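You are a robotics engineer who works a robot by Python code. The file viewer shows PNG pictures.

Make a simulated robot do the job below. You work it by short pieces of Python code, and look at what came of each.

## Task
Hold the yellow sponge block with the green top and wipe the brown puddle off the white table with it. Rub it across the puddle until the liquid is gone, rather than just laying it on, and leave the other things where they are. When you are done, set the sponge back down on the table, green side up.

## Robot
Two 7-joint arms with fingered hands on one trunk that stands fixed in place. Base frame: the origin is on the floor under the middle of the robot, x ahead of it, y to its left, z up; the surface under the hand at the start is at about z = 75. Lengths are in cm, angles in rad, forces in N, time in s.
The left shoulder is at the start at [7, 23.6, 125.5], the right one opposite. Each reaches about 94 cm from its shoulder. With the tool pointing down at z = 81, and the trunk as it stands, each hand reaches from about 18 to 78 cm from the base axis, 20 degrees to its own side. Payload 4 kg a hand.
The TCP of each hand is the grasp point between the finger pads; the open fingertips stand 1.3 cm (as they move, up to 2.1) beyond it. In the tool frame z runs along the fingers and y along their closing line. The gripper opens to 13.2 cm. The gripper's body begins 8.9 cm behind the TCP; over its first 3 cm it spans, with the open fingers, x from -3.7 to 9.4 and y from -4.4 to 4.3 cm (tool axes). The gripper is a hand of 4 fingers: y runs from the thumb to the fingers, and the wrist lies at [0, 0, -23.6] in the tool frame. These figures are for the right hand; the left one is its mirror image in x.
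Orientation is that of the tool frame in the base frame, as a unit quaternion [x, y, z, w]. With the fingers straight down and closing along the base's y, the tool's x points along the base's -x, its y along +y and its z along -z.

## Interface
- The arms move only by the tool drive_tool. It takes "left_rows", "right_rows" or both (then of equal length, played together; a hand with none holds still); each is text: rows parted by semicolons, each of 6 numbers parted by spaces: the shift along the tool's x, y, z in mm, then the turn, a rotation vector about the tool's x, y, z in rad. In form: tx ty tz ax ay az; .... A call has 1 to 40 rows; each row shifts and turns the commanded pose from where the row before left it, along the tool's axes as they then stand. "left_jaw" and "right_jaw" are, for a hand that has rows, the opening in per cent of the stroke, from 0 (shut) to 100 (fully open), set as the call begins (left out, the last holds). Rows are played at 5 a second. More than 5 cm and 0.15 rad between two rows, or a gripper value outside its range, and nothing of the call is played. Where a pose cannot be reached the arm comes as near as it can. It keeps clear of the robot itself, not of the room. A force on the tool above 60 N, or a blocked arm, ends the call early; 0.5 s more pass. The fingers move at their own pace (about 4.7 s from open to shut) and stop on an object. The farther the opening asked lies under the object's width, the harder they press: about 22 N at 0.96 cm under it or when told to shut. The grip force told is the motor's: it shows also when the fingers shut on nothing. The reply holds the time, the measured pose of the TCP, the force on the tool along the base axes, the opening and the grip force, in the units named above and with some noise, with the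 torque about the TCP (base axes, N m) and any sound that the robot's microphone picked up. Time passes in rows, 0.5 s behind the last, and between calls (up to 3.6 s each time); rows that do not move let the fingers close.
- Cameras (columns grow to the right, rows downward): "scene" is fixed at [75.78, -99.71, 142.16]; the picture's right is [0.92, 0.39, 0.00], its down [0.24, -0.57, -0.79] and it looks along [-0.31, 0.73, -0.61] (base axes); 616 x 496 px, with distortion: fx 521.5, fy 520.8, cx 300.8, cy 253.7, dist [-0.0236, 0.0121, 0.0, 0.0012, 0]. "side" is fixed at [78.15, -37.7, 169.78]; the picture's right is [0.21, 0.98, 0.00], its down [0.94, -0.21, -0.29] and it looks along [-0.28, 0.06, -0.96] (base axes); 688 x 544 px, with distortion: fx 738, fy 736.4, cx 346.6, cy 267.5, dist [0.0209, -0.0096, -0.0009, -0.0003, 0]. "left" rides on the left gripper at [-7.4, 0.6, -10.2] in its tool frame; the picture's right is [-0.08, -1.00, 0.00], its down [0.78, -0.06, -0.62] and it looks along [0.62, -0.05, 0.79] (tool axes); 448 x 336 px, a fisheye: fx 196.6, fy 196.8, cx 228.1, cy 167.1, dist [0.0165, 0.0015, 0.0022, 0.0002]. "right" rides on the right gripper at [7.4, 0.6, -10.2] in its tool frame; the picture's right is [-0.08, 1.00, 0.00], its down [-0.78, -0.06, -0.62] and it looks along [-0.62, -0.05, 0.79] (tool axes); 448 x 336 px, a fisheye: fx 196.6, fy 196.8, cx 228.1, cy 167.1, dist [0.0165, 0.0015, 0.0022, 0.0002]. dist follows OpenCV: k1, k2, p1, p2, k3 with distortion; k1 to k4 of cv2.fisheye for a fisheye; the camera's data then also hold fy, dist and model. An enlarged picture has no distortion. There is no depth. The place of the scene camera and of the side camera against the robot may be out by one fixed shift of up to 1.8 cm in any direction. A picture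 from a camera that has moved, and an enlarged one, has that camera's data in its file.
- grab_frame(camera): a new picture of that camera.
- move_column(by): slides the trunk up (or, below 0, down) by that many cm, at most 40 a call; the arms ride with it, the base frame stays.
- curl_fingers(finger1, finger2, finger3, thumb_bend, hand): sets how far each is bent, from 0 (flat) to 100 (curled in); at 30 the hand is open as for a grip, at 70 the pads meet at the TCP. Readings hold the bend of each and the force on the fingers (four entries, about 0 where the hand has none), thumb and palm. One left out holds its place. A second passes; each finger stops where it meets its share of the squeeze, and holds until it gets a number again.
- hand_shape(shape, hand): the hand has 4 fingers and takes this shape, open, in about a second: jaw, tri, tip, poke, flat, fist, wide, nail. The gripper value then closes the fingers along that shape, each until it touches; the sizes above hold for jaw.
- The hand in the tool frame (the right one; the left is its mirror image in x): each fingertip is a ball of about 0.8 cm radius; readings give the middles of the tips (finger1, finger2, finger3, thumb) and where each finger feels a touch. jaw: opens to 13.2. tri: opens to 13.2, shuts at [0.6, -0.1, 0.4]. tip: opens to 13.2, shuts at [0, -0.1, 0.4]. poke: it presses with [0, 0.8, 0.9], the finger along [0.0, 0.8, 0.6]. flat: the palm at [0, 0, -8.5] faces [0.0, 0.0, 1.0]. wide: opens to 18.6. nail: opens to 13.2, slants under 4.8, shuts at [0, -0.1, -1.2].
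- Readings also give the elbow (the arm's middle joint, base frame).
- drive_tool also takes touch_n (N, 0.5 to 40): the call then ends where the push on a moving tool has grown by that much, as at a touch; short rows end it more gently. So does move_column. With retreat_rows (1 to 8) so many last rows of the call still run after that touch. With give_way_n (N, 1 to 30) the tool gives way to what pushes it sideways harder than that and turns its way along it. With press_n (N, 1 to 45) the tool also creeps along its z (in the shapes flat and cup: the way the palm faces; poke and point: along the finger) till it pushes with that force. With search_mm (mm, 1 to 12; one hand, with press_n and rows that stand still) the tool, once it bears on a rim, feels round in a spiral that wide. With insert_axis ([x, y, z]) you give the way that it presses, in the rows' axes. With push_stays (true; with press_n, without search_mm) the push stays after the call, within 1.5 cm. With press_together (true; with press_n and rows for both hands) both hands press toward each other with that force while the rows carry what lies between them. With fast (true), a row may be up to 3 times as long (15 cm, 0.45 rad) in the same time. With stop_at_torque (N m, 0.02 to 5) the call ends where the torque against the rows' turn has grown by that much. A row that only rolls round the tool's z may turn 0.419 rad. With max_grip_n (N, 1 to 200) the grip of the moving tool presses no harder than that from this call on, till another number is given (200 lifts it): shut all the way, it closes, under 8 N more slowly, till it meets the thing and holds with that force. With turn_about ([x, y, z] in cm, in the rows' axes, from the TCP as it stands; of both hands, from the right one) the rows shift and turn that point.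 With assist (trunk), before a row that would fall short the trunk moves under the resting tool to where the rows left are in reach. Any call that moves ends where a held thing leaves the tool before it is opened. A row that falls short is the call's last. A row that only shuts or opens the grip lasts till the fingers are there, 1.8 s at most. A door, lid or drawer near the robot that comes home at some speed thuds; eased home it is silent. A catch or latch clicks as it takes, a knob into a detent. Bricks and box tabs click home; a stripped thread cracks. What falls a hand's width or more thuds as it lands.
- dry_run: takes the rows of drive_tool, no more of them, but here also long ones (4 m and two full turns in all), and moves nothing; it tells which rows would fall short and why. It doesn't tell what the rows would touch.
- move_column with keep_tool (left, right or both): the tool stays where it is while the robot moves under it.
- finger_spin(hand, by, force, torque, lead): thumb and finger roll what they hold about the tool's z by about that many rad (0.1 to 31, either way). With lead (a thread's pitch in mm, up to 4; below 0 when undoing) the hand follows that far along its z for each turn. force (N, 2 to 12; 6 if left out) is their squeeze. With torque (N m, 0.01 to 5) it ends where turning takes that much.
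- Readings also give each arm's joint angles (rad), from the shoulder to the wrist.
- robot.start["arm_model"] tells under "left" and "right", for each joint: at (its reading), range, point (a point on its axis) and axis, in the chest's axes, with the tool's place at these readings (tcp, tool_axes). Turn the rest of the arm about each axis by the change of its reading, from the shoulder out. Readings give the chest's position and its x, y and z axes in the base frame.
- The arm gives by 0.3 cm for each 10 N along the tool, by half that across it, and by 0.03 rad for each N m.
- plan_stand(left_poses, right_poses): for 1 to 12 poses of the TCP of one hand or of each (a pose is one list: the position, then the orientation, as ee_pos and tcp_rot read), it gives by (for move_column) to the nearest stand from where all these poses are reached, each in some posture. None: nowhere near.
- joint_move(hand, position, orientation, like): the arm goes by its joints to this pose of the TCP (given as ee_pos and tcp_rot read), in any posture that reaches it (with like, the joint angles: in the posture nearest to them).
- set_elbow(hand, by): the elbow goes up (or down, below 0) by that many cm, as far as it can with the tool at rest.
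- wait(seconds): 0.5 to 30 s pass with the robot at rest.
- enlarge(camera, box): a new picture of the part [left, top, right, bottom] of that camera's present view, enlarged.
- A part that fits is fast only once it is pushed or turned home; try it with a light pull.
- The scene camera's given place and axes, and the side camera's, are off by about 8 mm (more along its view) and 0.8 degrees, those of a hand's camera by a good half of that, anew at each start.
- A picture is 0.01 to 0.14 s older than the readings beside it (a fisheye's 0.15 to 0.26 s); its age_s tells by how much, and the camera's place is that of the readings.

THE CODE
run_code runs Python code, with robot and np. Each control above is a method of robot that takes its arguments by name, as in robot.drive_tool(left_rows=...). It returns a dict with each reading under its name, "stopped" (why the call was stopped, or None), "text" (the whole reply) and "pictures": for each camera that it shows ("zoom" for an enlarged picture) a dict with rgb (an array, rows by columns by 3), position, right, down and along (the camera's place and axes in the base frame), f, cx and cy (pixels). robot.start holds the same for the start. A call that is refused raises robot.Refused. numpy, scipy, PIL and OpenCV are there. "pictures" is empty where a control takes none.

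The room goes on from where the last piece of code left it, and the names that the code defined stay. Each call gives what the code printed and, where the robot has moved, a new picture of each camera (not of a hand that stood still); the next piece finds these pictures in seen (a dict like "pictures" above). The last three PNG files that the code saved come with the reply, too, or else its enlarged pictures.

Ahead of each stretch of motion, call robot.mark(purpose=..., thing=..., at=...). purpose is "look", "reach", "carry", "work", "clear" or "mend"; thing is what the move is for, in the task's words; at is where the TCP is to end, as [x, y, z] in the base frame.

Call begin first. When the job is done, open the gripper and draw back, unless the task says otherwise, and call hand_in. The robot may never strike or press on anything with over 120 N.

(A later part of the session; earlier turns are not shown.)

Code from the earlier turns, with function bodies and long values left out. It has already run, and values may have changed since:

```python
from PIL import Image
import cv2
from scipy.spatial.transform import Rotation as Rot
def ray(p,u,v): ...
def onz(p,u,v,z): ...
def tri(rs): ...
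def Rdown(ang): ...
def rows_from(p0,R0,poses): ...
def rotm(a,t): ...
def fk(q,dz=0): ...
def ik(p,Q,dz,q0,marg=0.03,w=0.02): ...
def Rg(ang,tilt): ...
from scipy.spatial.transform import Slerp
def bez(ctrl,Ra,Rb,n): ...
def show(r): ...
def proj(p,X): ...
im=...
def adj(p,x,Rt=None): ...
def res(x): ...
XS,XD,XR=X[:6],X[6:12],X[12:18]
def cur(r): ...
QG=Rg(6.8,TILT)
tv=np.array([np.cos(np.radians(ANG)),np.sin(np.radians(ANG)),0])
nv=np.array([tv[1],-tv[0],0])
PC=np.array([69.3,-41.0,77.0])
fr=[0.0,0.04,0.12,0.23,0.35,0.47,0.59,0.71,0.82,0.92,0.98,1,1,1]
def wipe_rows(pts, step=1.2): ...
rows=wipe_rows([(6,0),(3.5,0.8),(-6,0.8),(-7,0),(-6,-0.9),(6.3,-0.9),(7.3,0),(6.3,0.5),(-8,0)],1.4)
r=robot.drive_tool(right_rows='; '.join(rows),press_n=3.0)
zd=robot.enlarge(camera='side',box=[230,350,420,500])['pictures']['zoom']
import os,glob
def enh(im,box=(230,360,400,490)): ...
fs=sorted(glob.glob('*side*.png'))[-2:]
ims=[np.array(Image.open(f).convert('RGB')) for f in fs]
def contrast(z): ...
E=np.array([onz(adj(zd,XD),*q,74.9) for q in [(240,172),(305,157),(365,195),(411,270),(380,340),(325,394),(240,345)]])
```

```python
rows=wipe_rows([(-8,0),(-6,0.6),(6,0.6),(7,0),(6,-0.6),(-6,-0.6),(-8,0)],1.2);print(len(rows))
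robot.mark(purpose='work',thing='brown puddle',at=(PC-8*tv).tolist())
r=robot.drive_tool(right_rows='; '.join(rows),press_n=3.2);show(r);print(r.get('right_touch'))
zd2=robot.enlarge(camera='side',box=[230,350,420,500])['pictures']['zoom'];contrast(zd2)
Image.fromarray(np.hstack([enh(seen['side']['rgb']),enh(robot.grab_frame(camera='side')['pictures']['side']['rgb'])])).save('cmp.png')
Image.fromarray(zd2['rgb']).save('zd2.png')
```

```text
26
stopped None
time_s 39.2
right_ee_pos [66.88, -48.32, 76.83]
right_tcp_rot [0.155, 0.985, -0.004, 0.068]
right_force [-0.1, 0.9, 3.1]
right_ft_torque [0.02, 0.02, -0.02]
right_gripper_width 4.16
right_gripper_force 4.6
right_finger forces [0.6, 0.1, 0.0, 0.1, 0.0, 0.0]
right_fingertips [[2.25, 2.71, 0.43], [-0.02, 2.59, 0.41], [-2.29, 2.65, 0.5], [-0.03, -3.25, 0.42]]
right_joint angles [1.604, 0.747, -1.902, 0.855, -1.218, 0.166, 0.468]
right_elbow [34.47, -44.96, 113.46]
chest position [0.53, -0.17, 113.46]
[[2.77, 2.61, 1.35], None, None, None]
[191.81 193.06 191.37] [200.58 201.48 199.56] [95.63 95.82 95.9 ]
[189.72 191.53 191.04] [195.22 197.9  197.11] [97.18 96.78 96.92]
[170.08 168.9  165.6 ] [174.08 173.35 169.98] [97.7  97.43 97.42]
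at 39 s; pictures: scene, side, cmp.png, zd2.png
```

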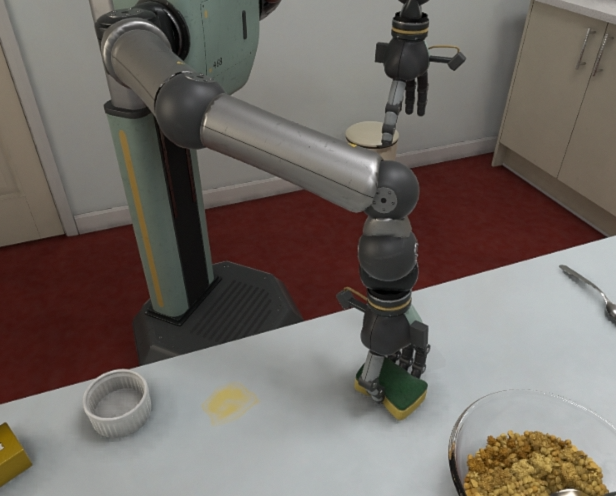

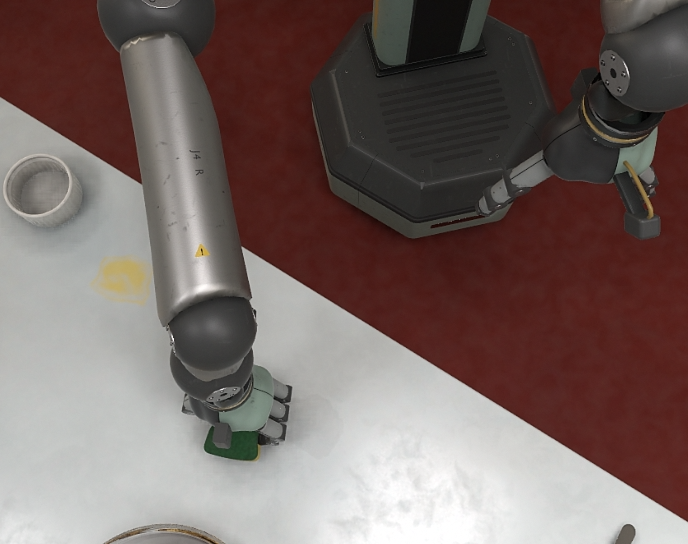

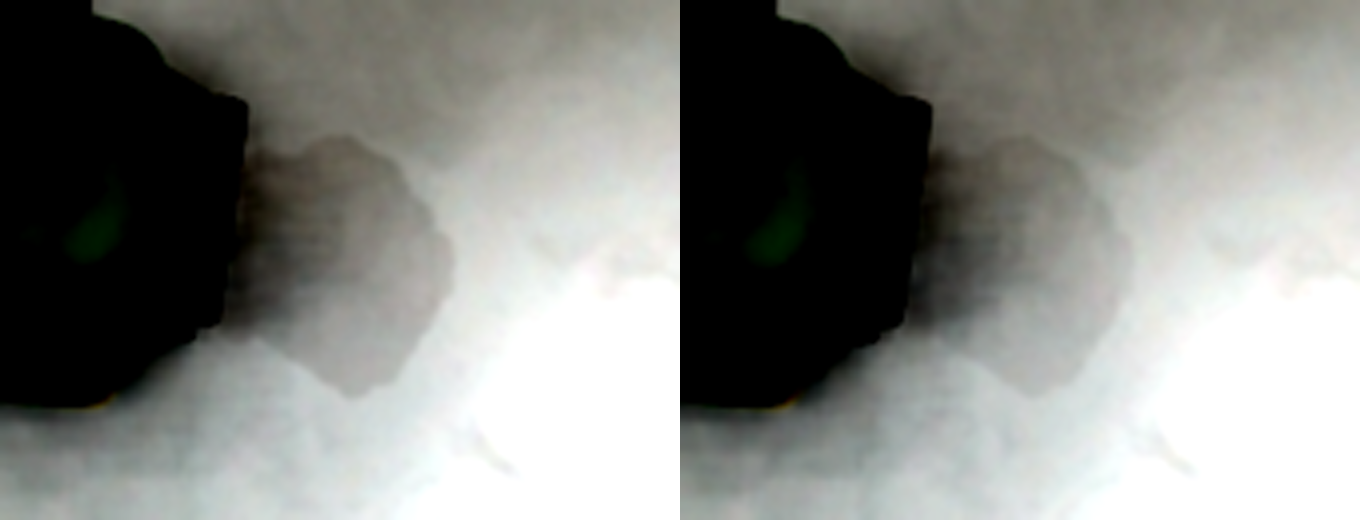

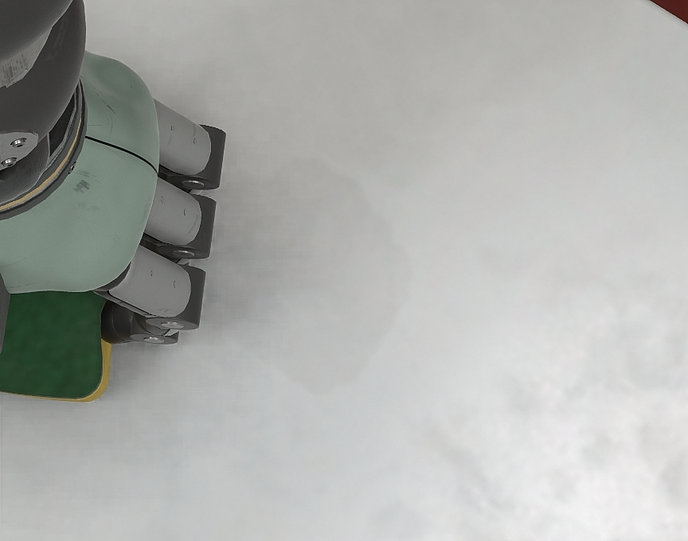

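```python
r=robot.wait(seconds=6)
zd3=robot.enlarge(camera='side',box=[230,350,420,500])['pictures']['zoom'];contrast(zd3)
Image.fromarray(np.hstack([enh(seen['side']['rgb']),enh(robot.grab_frame(camera='side')['pictures']['side']['rgb'])])).save('cmp.png');show(r)
```

```text
[194.11 196.   194.22] [200.44 201.55 199.63] [96.84 97.25 97.29]
[193.07 194.99 194.66] [195.28 198.02 196.9 ] [98.87 98.47 98.86]
[172.57 171.81 168.65] [174.29 173.22 170.25] [99.01 99.19 99.06]
stopped None
time_s 45.2
right_ee_pos [66.88, -48.34, 76.83]
right_tcp_rot [0.155, 0.985, -0.005, 0.068]
right_force [0.2, 1.6, 3.2]
right_ft_torque [0.02, 0.0, 0.02]
right_gripper_width 4.16
right_gripper_force 4.0
right_finger forces [0.7, 0.0, 0.0, 0.0, 0.0, 0.0]
right_fingertips [[2.25, 2.71, 0.43], [-0.02, 2.59, 0.41], [-2.29, 2.65, 0.5], [-0.03, -3.25, 0.42]]
right_joint angles [1.604, 0.747, -1.902, 0.855, -1.218, 0.166, 0.468]
right_elbow [34.47, -44.96, 113.46]
chest position [0.53, -0.16, 113.46]
at 45 s; pictures: scene, side, cmp.png
```

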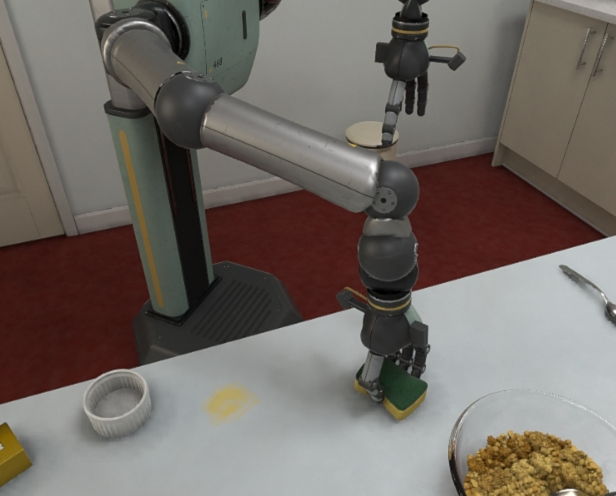

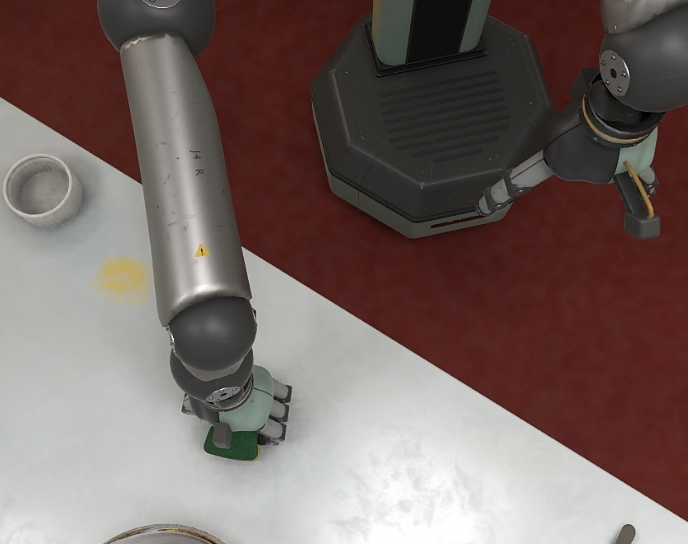

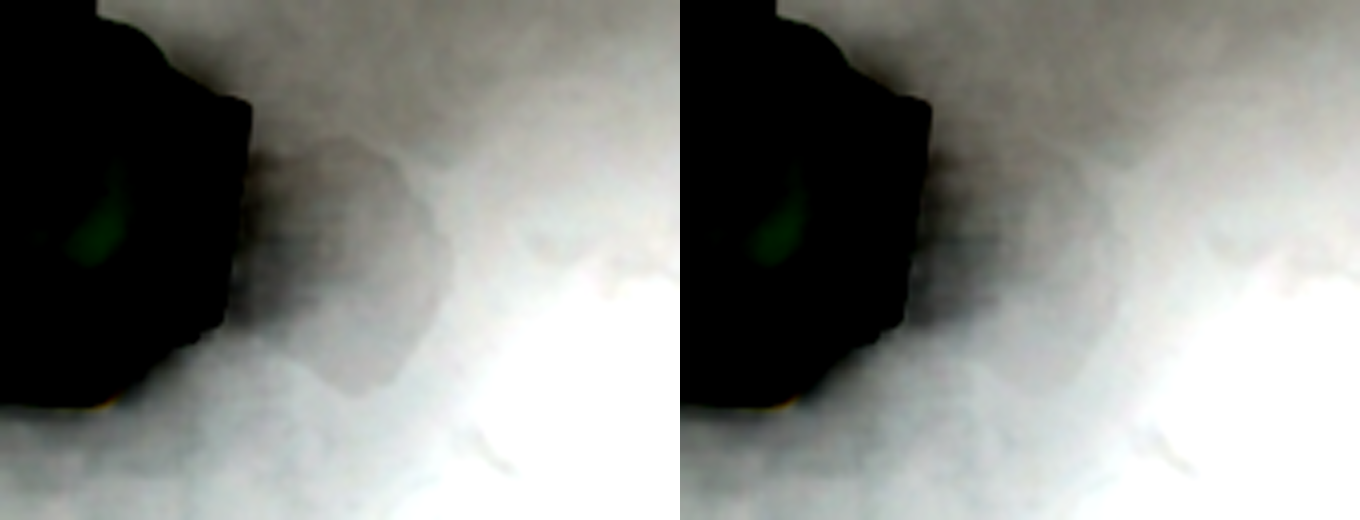

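```python
p,R=cur(r);B=np.array([62.2,-56.0,77.15])
path=bez([p,p+[0,0,4.5],B+[0,0,4.5],B],R,QG,14)
sl=Slerp([0,1],Rot.concatenate([R,QG]));path=[(q,sl(f)) for (q,_),f in zip(path,fr)]
robot.mark(purpose='carry',thing='yellow sponge block with the green top',at=B.tolist())
r=robot.drive_tool(right_rows=rows_from(p,R,path));show(r)
zc=robot.enlarge(camera='scene',box=[285,320,475,470])['pictures']['zoom']
zd4=robot.enlarge(camera='side',box=[200,340,420,510])['pictures']['zoom']
```

```text
stopped None
time_s 48.4
right_ee_pos [62.24, -56.03, 77.17]
right_tcp_rot [0.663, 0.745, -0.048, 0.055]
right_force [-0.1, -0.1, -0.5]
right_ft_torque [-0.01, 0.0, -0.05]
right_gripper_width 4.16
right_gripper_force 4.4
right_finger forces [0.0, 0.0, 0.0, 0.1, 0.1, 0.0]
right_fingertips [[2.25, 2.71, 0.43], [-0.02, 2.59, 0.41], [-2.31, 2.64, 0.57], [-0.03, -3.25, 0.42]]
right_joint angles [1.655, 0.771, -2.051, 0.785, -1.293, 0.19, 1.503]
right_elbow [33.77, -45.44, 114.18]
chest position [0.4, -0.18, 113.32]
at 48 s; pictures: scene, right, side, 103_zoom.png, 104_zoom.png
```

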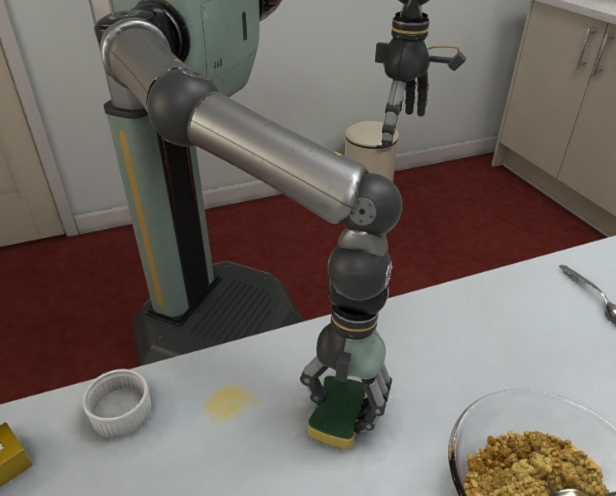

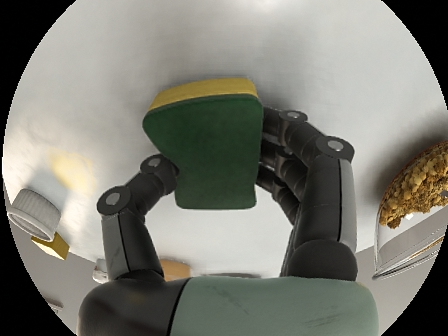

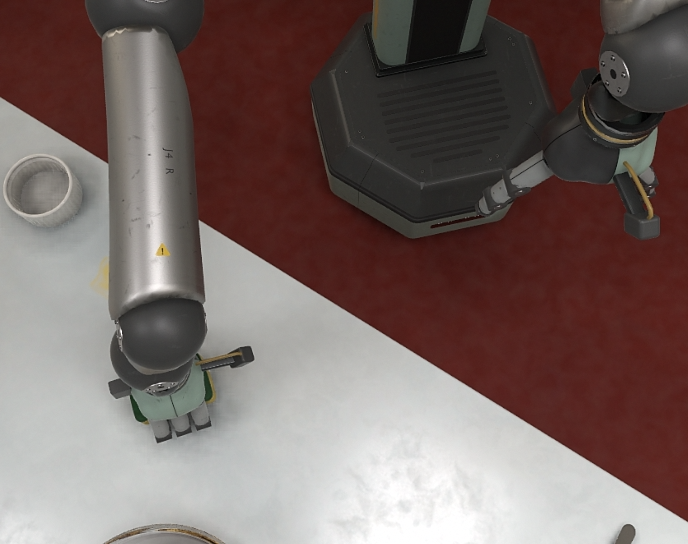

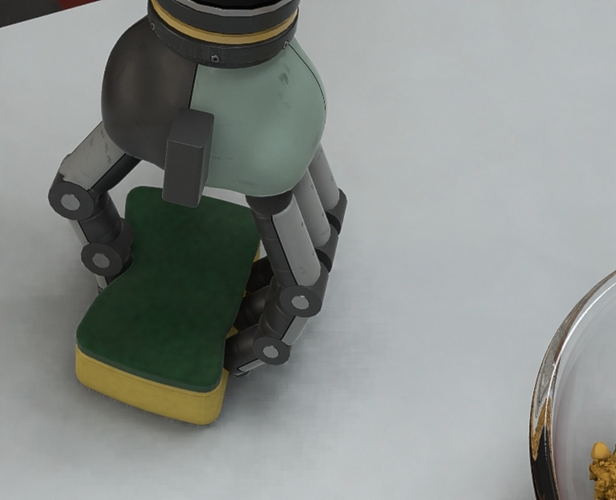

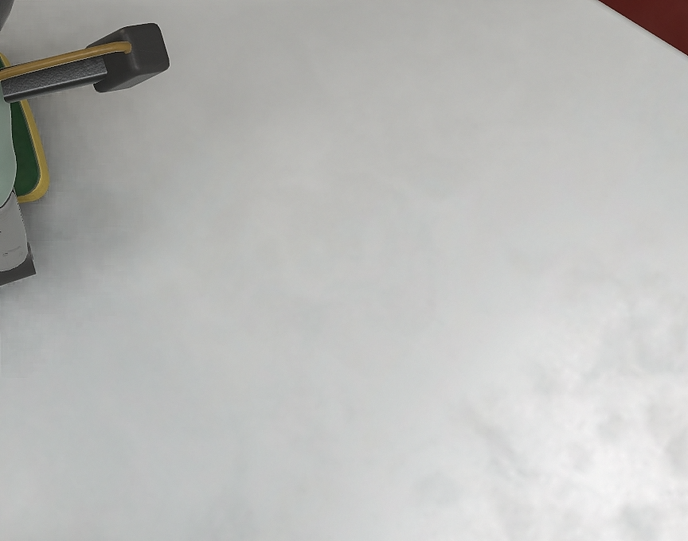

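```python
p,R=cur(r);p1=p-[0,0,0.15];U=np.array([57.0,-51.0,92.0]);QU=Rg(6.8,14)
up=rows_from(p1,R,bez([p1,p1+[0,0,9],U],R,QU,9))
dr=robot.dry_run(right_rows=rows_from(p,R,[(p1,R)])+'; '+up)['text'];print(dr)
if dr.startswith('every row'):
    robot.mark(purpose='clear',thing='yellow sponge block with the green top',at=U.tolist())
    r=robot.drive_tool(right_rows=rows_from(p,R,[(p1,R)])+'; '+'0 0 0 0 0 0; '*7+up,right_jaw=85);show(r)
    zc=robot.enlarge(camera='scene',box=[285,320,475,470])['pictures']['zoom']
    zd4=robot.enlarge(camera='side',box=[100,310,400,520])['pictures']['zoom']
```

```text
every row is in reach
right fingertips at the last pose, as now bent (base frame): [[59.5, -48.7, 90.8], [59.6, -51.0, 91.3], [59.9, -53.2, 91.8], [53.8, -51.6, 91.5]]
stopped None
time_s 52.9
right_ee_pos [56.91, -51.14, 91.95]
right_tcp_rot [0.658, 0.743, -0.082, 0.09]
right_force [-0.3, 0.0, -0.6]
right_ft_torque [-0.01, -0.02, 0.0]
right_gripper_width 11.25
right_gripper_force 0.1
right_finger forces [0.0, 0.1, 0.0, 0.0, 0.0, 0.0]
right_fingertips [[2.3, 6.5, 0.47], [-0.02, 6.37, 0.49], [-2.35, 6.41, 0.47], [-0.01, -6.65, 0.35]]
right_joint angles [2.187, 0.88, -2.316, 1.401, -1.464, 0.176, 1.843]
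right_elbow [27.56, -48.68, 125.88]
chest position [0.45, -0.31, 113.53]
at 53 s; pictures: scene, right, side, 108_zoom.png, 109_zoom.png
```

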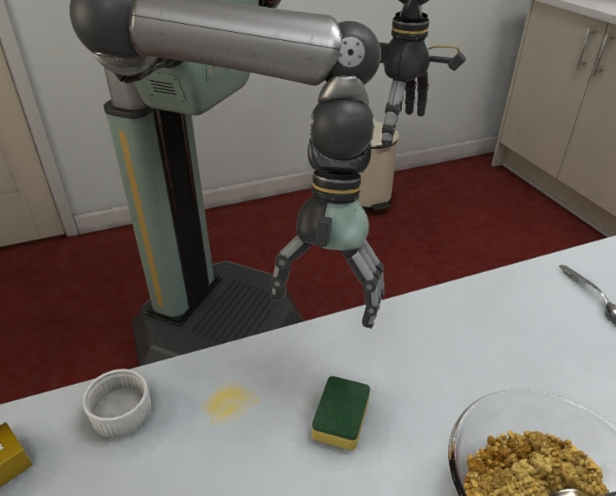

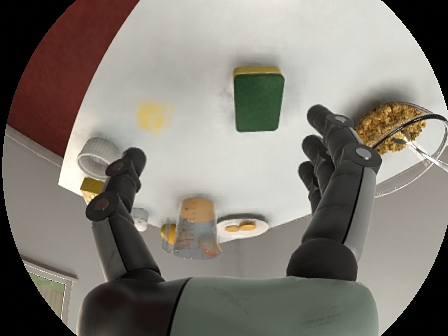

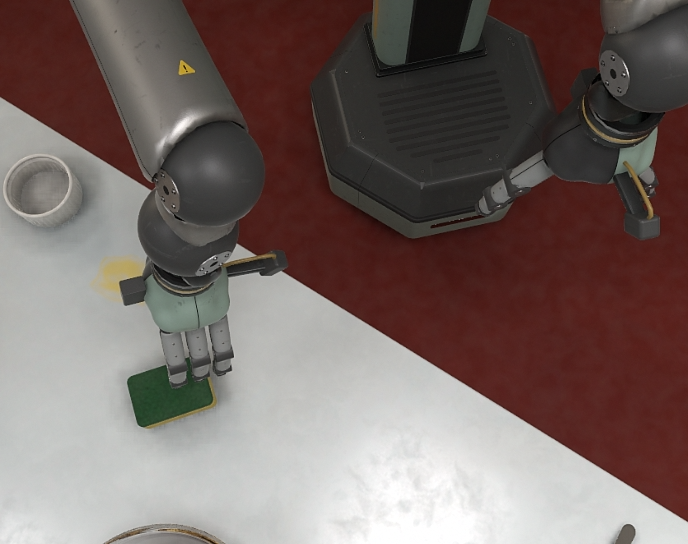

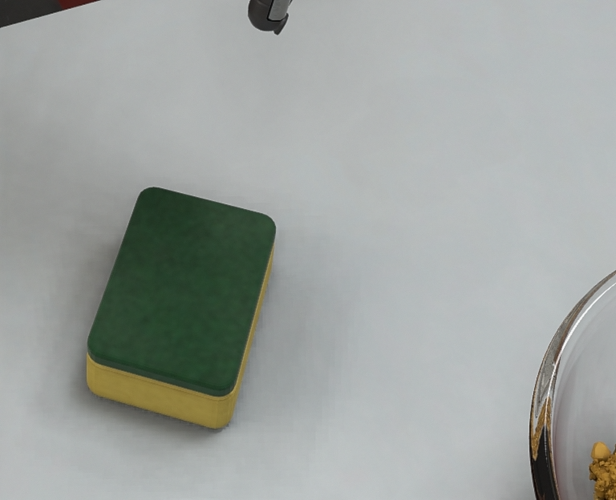

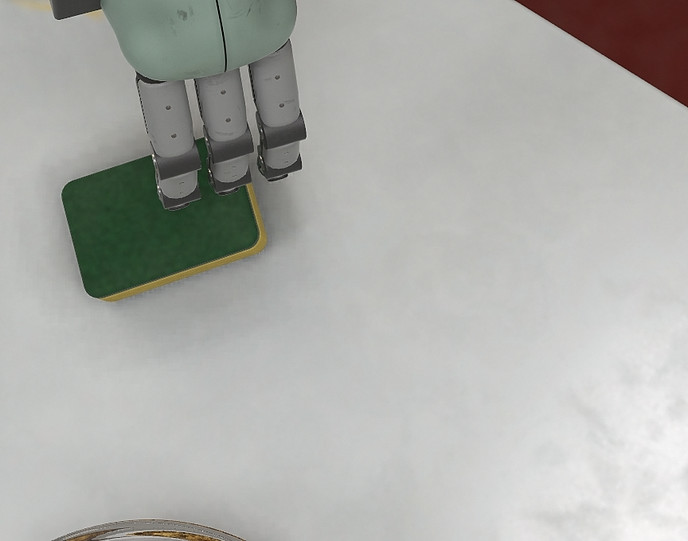

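Request:
hand_in()

```text
Handed in.
```

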